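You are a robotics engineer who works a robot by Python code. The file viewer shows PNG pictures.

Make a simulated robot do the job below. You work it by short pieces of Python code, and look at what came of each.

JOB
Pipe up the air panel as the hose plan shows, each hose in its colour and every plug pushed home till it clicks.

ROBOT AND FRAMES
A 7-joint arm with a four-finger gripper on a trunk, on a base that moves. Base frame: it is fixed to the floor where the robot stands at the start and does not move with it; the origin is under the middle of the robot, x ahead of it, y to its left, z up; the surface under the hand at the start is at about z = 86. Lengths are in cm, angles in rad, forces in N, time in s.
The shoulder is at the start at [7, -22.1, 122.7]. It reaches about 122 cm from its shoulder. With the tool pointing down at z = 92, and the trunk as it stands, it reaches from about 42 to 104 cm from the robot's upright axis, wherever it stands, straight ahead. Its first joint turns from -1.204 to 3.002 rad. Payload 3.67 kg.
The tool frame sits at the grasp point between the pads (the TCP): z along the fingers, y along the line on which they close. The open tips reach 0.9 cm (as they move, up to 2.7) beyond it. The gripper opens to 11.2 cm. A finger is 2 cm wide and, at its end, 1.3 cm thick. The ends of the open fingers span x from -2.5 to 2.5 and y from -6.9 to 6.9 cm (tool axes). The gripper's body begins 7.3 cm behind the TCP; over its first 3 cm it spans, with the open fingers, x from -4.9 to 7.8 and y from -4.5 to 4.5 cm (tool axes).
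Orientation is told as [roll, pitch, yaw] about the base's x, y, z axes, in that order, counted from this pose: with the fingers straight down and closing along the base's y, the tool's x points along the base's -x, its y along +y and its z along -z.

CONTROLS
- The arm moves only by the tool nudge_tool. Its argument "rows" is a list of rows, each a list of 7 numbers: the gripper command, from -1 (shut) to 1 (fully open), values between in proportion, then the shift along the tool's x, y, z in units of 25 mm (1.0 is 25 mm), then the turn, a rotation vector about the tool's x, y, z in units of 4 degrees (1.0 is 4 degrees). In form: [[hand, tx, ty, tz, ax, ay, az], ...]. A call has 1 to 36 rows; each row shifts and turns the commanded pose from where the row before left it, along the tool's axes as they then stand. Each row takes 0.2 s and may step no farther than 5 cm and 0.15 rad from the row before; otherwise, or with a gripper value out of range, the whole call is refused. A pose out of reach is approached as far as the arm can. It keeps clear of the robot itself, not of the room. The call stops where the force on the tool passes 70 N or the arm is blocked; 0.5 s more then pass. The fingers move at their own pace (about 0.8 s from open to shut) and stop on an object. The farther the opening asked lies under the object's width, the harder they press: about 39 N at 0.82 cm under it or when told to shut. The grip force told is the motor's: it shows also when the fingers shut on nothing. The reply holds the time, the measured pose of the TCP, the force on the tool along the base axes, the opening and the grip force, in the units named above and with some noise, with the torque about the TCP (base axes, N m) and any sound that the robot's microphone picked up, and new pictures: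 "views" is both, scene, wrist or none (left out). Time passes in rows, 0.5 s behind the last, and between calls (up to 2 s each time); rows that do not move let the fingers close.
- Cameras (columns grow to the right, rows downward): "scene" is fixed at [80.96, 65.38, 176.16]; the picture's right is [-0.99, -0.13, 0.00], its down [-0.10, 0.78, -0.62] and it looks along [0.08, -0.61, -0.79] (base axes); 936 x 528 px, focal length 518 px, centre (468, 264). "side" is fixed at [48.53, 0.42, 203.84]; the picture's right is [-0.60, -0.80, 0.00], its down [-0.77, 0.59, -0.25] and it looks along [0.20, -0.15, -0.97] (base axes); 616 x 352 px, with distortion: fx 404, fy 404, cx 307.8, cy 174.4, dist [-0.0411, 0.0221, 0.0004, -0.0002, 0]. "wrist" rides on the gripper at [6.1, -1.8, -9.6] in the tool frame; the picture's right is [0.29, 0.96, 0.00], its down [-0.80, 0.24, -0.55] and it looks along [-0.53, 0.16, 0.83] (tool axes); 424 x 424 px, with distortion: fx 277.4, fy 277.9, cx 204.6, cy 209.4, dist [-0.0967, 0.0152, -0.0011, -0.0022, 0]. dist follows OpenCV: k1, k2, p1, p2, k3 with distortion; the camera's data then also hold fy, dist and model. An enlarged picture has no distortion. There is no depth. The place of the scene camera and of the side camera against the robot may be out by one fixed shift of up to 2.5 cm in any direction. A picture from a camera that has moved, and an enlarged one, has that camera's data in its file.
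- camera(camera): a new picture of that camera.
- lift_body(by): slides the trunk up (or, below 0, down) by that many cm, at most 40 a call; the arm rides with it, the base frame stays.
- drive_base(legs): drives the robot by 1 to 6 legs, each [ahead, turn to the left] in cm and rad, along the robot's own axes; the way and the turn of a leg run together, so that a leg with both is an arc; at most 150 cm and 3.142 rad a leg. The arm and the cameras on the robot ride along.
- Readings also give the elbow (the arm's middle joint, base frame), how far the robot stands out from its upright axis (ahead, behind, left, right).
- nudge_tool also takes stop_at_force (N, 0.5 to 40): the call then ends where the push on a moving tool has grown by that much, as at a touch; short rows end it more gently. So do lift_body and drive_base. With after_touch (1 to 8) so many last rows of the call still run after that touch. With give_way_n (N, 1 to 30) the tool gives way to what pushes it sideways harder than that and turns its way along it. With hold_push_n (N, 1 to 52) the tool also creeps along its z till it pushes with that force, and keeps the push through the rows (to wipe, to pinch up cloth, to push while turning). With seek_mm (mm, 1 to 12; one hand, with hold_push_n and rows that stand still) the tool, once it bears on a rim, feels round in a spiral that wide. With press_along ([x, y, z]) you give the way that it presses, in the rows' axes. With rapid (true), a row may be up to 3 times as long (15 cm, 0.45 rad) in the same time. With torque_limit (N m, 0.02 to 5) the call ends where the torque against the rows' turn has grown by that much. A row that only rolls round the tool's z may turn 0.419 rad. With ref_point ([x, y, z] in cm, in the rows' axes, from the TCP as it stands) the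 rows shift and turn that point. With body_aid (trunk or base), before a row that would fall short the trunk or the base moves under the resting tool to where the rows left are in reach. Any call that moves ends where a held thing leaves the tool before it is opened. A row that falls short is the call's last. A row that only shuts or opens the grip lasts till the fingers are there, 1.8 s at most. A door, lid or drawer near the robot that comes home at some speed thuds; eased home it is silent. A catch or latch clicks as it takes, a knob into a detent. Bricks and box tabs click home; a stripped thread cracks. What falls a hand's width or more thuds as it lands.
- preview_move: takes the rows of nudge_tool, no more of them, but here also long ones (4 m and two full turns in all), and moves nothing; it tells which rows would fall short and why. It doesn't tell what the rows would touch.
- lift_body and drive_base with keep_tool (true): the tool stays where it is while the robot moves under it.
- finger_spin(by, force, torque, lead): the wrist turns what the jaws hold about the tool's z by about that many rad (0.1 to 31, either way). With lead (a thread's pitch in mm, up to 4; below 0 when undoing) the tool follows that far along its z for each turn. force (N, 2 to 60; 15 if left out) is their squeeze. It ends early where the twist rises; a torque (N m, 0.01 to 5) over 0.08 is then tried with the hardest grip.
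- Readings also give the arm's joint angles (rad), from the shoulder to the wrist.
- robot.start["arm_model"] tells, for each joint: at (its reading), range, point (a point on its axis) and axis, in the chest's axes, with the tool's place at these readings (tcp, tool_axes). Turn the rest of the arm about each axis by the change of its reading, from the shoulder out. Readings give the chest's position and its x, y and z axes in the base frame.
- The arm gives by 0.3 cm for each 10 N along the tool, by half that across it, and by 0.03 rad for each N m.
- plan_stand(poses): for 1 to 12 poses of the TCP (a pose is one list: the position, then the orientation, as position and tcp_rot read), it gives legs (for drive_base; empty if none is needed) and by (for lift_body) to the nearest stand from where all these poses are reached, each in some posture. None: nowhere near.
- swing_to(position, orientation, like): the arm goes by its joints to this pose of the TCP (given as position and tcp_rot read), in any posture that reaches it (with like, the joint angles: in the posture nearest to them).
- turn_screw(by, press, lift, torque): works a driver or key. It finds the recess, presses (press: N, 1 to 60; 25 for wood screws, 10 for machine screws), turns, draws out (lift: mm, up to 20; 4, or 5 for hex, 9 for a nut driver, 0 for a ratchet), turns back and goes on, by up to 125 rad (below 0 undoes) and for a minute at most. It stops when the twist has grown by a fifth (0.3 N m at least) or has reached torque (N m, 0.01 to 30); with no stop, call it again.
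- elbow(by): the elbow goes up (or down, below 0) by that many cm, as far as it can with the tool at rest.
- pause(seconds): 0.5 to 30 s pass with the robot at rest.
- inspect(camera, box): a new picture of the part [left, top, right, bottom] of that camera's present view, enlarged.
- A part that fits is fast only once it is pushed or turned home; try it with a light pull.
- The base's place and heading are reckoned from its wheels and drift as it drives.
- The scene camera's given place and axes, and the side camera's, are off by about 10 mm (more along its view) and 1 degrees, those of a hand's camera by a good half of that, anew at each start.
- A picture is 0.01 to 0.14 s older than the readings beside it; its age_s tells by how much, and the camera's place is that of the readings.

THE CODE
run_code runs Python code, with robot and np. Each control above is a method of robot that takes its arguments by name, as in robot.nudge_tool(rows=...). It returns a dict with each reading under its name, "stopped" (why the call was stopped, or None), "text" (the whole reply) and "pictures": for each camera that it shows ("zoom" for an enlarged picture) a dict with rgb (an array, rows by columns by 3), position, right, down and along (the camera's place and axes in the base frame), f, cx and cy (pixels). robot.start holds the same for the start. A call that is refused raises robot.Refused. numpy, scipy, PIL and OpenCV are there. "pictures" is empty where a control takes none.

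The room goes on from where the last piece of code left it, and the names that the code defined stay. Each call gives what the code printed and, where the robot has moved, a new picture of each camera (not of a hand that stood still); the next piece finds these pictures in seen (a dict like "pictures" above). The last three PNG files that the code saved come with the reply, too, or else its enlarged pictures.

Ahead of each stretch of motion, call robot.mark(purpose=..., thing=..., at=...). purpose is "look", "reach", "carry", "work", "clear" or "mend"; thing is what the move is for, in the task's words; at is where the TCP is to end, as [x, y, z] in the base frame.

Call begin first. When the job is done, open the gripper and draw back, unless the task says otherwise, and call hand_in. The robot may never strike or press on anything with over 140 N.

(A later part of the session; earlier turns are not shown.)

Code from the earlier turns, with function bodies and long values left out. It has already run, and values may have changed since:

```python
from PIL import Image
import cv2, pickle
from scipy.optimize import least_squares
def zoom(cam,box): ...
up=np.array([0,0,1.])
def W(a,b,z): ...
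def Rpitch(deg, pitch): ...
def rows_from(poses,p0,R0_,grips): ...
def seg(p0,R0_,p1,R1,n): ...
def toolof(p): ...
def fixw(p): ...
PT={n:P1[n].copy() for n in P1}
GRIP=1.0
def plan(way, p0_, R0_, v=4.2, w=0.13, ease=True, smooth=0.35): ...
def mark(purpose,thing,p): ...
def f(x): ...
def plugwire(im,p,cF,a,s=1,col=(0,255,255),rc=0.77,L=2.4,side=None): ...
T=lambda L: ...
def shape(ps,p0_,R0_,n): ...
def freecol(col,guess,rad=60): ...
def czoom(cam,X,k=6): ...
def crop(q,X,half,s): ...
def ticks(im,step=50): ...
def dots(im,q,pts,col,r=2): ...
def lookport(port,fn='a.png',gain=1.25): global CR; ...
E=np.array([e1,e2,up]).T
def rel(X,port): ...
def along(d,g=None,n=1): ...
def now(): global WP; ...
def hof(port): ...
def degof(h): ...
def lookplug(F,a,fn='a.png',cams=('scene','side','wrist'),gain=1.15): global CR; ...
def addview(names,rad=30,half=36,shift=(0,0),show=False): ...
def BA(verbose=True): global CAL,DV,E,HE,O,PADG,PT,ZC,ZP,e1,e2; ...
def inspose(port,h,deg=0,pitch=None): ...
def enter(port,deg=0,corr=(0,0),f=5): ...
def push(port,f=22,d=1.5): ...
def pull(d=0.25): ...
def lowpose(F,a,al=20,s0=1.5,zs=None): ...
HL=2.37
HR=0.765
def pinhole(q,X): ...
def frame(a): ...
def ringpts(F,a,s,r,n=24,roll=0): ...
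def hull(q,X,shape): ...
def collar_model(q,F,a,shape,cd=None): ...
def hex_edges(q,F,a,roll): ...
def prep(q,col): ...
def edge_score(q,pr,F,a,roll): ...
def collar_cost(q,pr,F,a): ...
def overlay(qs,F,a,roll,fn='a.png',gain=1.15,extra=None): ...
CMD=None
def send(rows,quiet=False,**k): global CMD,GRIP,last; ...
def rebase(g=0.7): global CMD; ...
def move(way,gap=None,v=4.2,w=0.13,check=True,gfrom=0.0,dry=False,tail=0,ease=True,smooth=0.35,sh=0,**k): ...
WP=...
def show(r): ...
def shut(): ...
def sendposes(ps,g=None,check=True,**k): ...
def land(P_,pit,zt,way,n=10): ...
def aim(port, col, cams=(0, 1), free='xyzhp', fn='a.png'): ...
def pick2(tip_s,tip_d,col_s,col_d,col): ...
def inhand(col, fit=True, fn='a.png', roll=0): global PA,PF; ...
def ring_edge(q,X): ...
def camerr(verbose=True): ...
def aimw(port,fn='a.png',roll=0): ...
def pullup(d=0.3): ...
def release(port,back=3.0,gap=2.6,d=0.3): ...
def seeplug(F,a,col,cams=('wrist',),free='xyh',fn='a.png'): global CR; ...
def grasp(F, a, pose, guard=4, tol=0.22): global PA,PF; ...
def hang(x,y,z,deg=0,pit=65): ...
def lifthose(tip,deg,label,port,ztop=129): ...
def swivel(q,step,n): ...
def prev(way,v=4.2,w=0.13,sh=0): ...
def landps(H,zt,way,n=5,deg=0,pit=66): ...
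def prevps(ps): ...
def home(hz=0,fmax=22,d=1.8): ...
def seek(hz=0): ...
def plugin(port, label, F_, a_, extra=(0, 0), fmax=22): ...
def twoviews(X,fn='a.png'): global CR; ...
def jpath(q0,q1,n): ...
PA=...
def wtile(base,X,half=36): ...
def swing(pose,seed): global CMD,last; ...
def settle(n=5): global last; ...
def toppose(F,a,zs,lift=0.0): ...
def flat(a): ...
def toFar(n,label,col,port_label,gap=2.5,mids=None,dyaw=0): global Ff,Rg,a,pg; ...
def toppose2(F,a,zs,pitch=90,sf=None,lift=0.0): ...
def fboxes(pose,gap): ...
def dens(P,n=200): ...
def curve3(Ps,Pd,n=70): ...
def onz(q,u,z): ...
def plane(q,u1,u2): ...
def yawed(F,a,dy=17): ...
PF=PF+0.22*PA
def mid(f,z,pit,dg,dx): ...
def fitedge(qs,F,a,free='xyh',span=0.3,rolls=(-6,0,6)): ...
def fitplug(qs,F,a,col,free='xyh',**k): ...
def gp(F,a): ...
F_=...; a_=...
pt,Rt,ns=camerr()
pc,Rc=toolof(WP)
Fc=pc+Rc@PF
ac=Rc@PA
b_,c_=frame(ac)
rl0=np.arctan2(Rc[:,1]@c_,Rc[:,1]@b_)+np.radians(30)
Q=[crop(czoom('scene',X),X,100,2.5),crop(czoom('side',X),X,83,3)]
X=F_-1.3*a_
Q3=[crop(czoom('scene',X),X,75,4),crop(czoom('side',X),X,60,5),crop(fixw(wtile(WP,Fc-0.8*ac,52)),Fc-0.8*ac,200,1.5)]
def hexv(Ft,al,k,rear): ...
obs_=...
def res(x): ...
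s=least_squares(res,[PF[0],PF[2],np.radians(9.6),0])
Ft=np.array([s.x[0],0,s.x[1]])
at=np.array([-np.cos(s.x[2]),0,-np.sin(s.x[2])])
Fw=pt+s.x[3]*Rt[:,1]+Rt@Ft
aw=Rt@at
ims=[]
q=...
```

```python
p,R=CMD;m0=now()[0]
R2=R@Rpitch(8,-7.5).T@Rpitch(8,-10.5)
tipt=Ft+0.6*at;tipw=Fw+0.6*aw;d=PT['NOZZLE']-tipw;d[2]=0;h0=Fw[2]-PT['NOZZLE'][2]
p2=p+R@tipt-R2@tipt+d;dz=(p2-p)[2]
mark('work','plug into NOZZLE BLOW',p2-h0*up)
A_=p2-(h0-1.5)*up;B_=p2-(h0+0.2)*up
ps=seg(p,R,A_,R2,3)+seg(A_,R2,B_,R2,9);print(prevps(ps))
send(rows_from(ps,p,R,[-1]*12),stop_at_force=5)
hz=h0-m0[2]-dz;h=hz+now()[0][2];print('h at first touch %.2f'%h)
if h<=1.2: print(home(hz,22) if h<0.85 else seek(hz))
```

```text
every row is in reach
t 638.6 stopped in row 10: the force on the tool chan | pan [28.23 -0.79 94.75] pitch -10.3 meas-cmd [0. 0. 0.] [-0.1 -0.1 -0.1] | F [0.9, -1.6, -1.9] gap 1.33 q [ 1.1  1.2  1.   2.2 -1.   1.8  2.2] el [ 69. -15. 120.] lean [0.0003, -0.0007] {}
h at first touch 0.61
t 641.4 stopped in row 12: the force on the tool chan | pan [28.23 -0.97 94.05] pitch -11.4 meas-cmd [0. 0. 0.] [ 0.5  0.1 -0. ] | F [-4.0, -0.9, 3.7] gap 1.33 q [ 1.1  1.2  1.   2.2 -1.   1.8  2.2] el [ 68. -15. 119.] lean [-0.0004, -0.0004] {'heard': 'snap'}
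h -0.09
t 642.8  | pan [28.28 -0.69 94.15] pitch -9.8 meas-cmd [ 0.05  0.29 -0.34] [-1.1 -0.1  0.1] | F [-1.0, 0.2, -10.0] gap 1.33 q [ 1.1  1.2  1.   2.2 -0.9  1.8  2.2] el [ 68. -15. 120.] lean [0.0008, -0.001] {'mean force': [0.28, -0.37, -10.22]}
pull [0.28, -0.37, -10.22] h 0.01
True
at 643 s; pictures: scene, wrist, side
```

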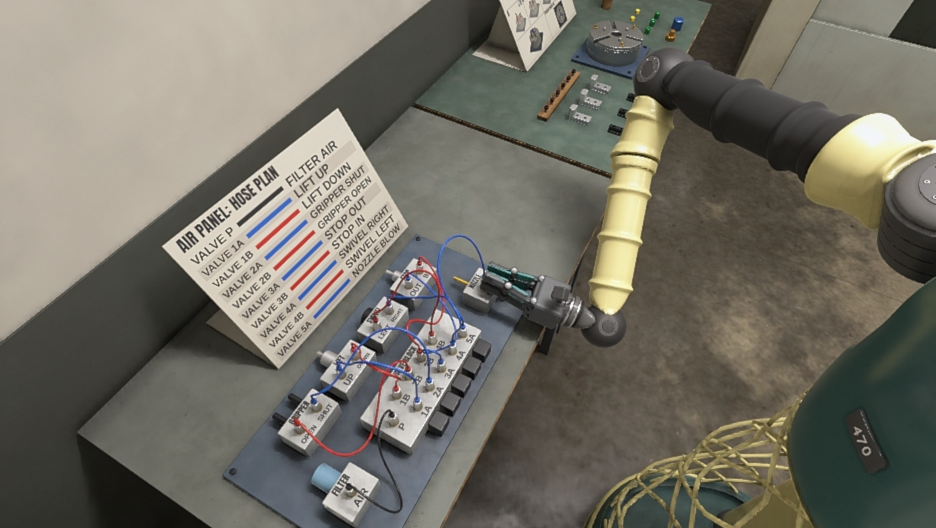

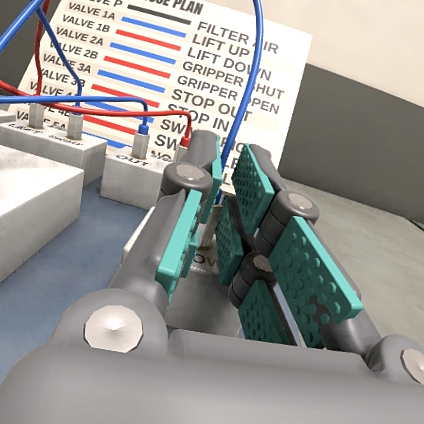

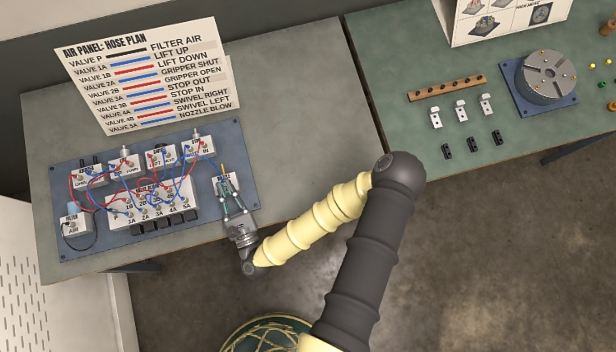

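```python
release('NOZZLE BLOW',gap=3.0);p,R=CMD
end=W(44,-3,110)
mark('clear','air panel',end)
way=[(p-flat(R[:,2])*2.6+2.2*up,R),(W(34,-4.5,101.5),Rpitch(10,10)),(end,Rpitch(12,35))]
ps=shape(plan(way,p,R,3.4,0.12,False),p,R,2);ps+=[ps[-1]]*2
g0=GRIP;gr=[g0 if i<3 else 1.0 for i in range(len(ps))]
rows=rows_from(ps,p,R,gr);t=robot.preview_move(rows=rows)['text'];print(len(rows),t[:200])
if t.startswith('every'): send(rows)
```

```text
t 643.7  | pan [28.23 -0.82 94.06] pitch -10.5 meas-cmd [ 0.    0.16 -0.13] [-0.4 -0.2 -0. ] | F [0.4, 0.2, 0.2] gap 3.0 q [ 1.1  1.2  1.   2.2 -1.   1.8  2.2] el [ 68. -15. 120.] lean [0.0002, -0.0007] {'mean force': [0.37, -0.36, -0.06]}
11 would fall short: row 6, 7, 8, 9 (row 6: joint 4 at its end (1 is at the shoulder); short by 3.1 cm and 0.105 rad; the last pose is in reach with the trunk moved by 5.0 cm; with body_aid the robot loo
at 644 s; pictures: scene, wrist, side
```

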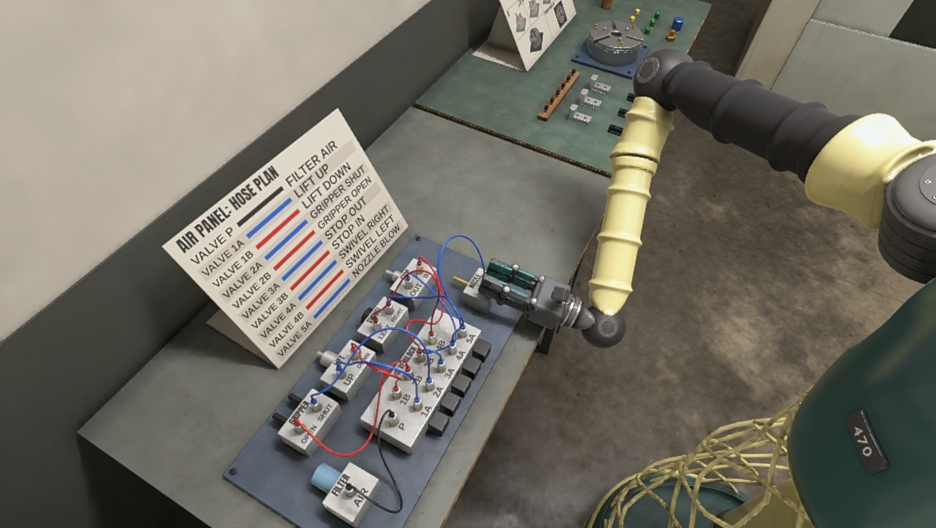

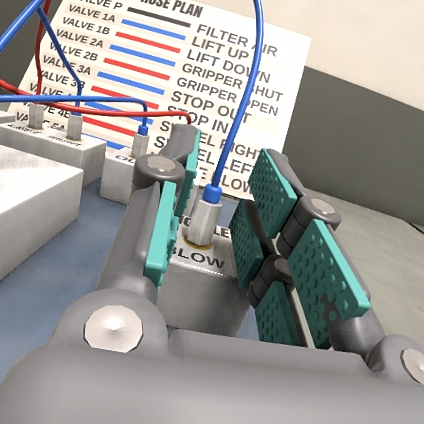

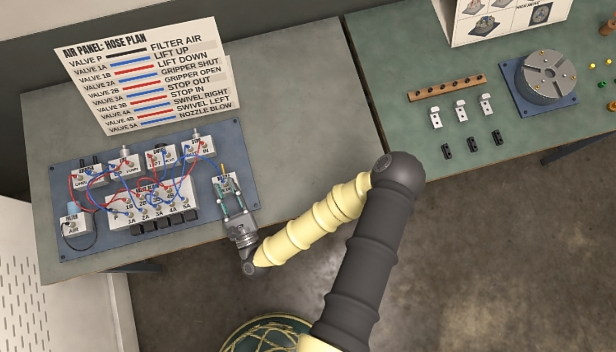

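```python
p,R=CMD;end=W(47,4,109)
mark('clear','air panel',end)
way=[(p-flat(R[:,2])*2.2+1.8*up,R),(W(35,-2.6,99.5),Rpitch(10,12)),(W(43,1.5,104),Rpitch(10,44)),(end,Rpitch(10,66))]
ps=shape(plan(way,p,R,3.4,0.13,False),p,R,2);ps+=[ps[-1]]*2
g0=GRIP;gr=[g0 if i<5 else 1.0 for i in range(len(ps))]
rows=rows_from(ps,p,R,gr);t=robot.preview_move(rows=rows)['text'];print(len(rows),t[:200])
if t.startswith('every'): send(rows)
```

```text
15 every row is in reach
t 646.8  | pan [ 47.04   4.21 108.9 ] pitch 66.3 meas-cmd [ 0.04  0.21 -0.1 ] [-0.3  0.4  0.3] | F [0.6, 0.7, -0.1] gap 11.16 q [1.4 1.8 1.7 2.2 1.2 1.2 0.8] el [ 85. -36. 134.] lean [0.0003, -0.0007] {'mean force': [-0.44, -0.49, 0.0]}
at 647 s; pictures: scene, wrist, side
```

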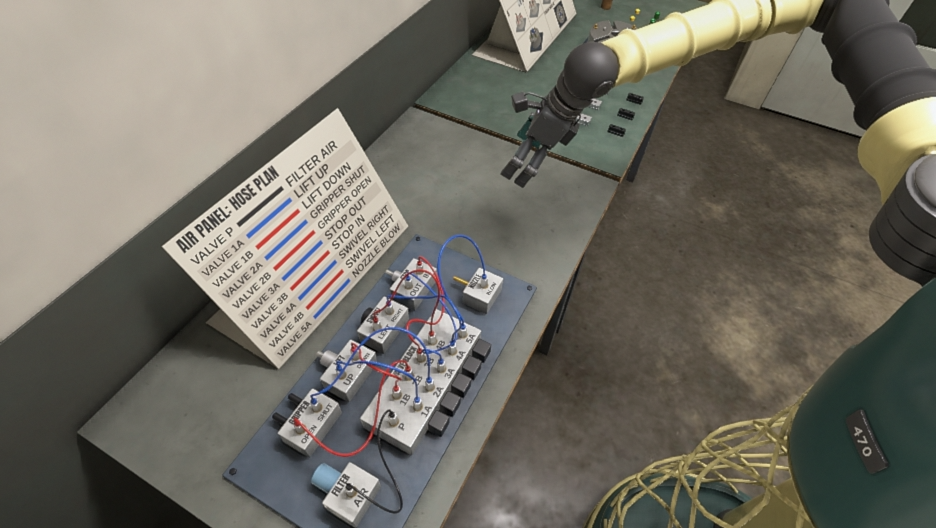

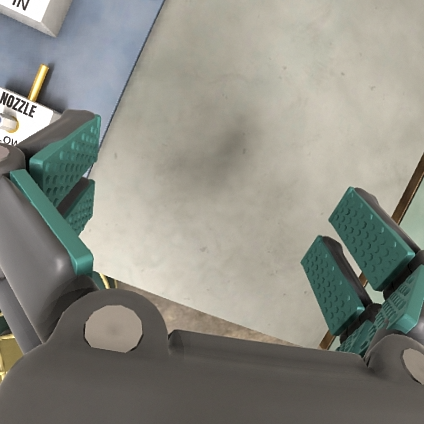

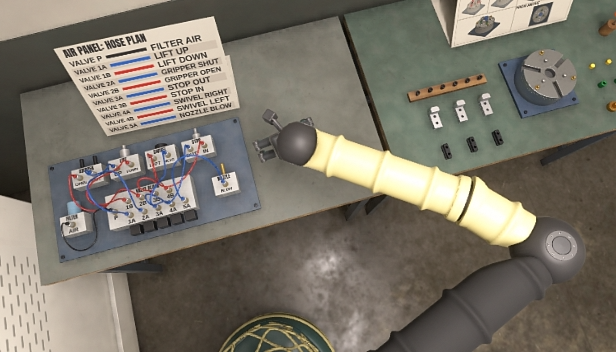

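```python
cols={'P':'black','FILTER':'black','1A':'blue','LIFT_UP':'blue','1B':'red','LIFT_DOWN':'red','2A':'blue','GR_SHUT':'blue','2B':'red','GR_OPEN':'red','3A':'blue','STOP_OUT':'blue','3B':'red','STOP_IN':'red','4A':'blue','SW_RIGHT':'blue','4B':'red','SW_LEFT':'red','5A':'blue','NOZZLE':'blue'}
tiles=[]
for n,c in cols.items():
    X=PT[n]+1.5*up;row=[]
    for q in (crop(czoom('scene',X),X,80,1.25),crop(czoom('side',X),X,62,200/124)):
        im=cv2.resize(q['rgb'],(200,200)).copy()
        m=(collar_model(q,PT[n]-0.05*up,-up,im.shape[:2])>0.5).astype(np.uint8);cv2.drawContours(im,cv2.findContours(m,cv2.RETR_EXTERNAL,cv2.CHAIN_APPROX_NONE)[0],-1,(255,255,0),1)
        row.append(im)
    t_=np.hstack(row).copy();cv2.putText(t_,n+' '+c,(4,14),cv2.FONT_HERSHEY_SIMPLEX,0.5,(0,255,0),2);tiles.append(t_)
Image.fromarray(np.vstack([np.hstack(tiles[i:i+4]) for i in range(0,20,4)])).save('a.png')
q=zoom('side',[40,110,270,270]);Image.fromarray(cv2.resize(q['rgb'],None,fx=2,fy=2,interpolation=cv2.INTER_CUBIC)).save('b.png')
q=zoom('scene',[150,100,560,528]);Image.fromarray(cv2.resize(q['rgb'],None,fx=1.6,fy=1.6,interpolation=cv2.INTER_CUBIC)).save('c.png')
```

```text
at 647 s; pictures: a.png, b.png, c.png
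```

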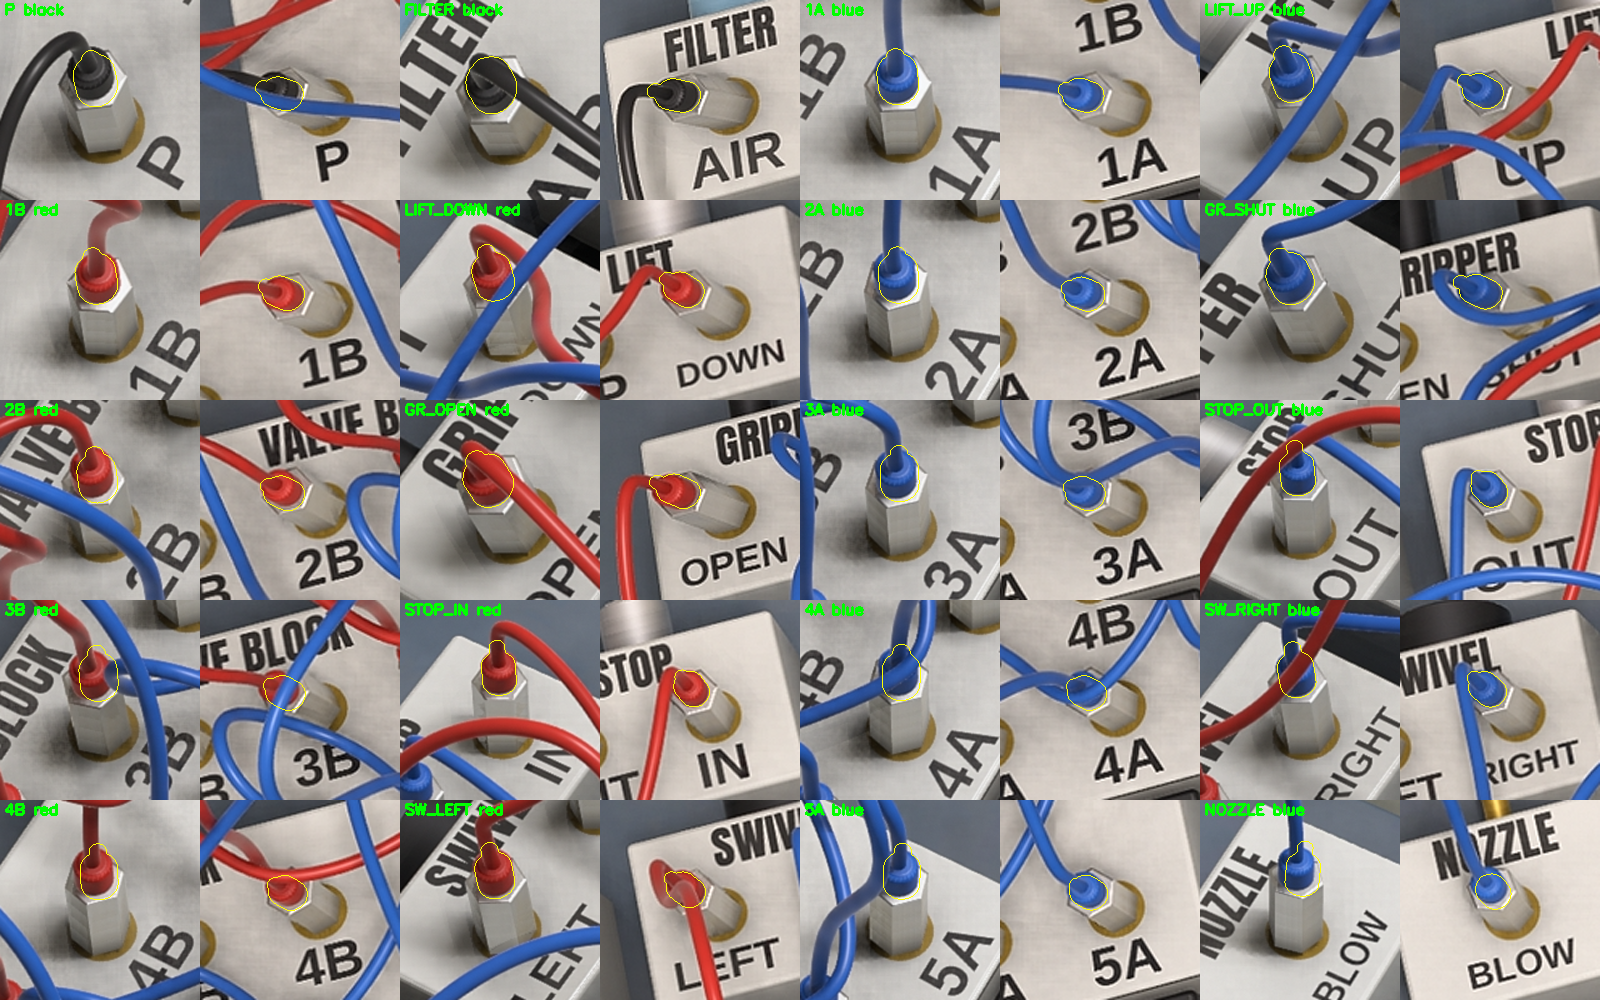

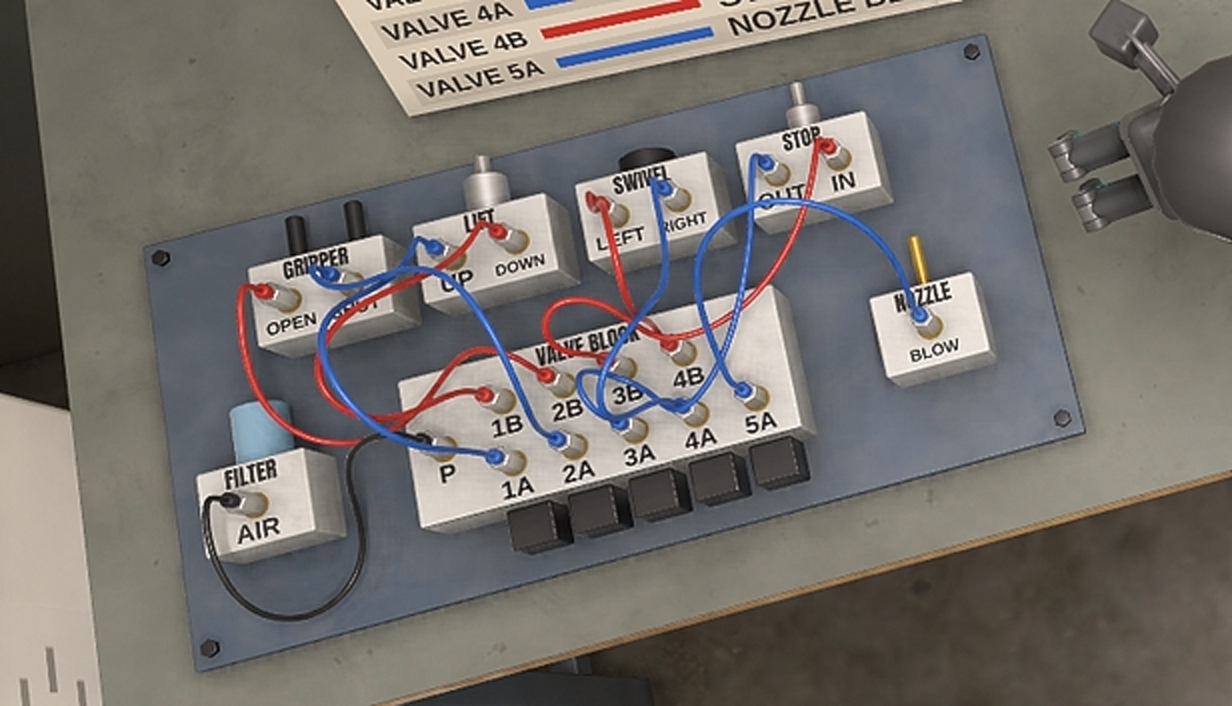

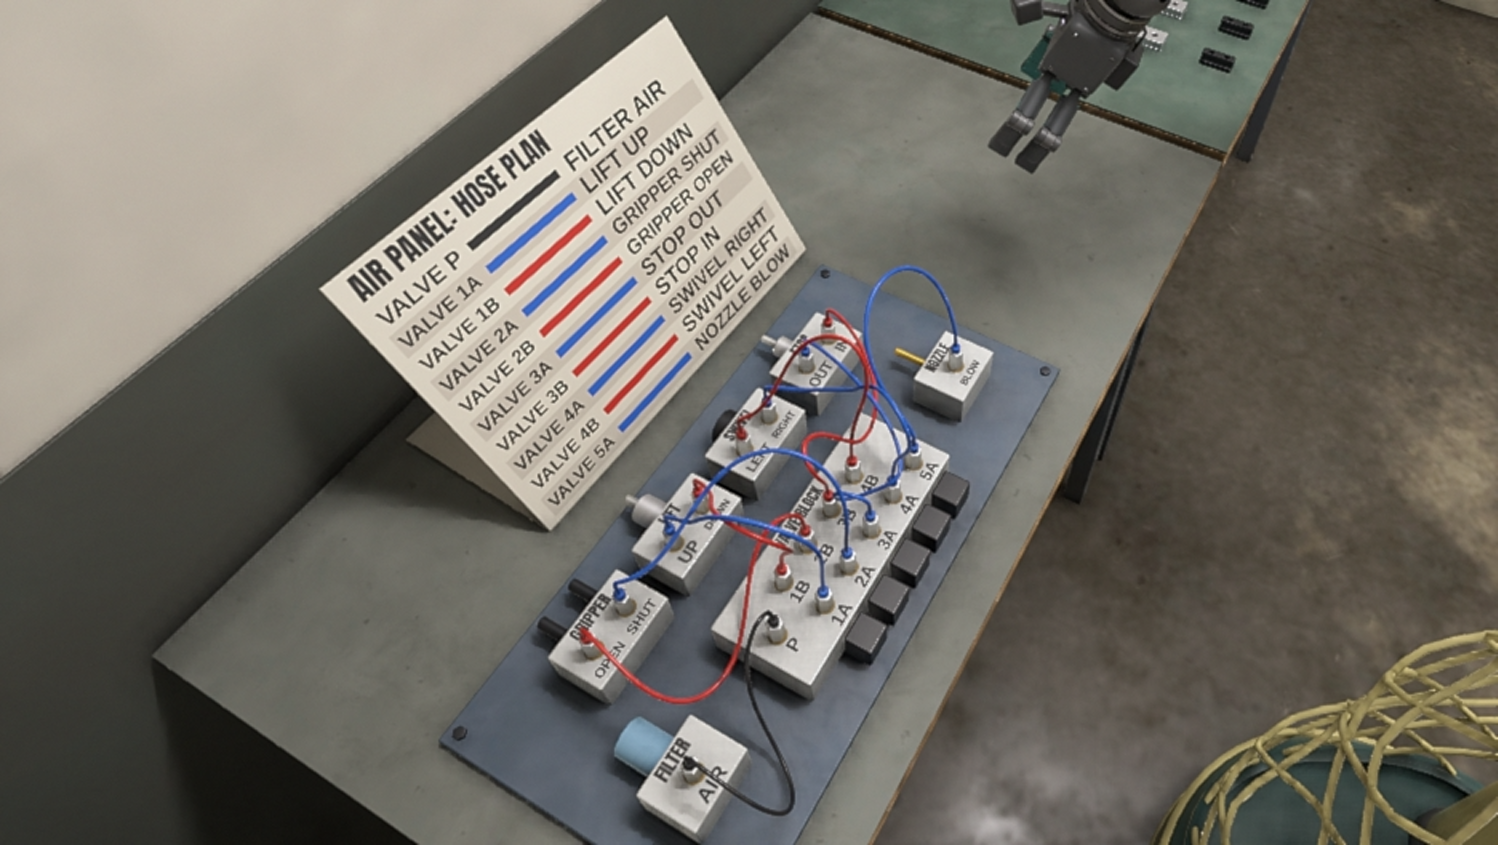

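Request:
hand_in()

```text
Handed in.
```

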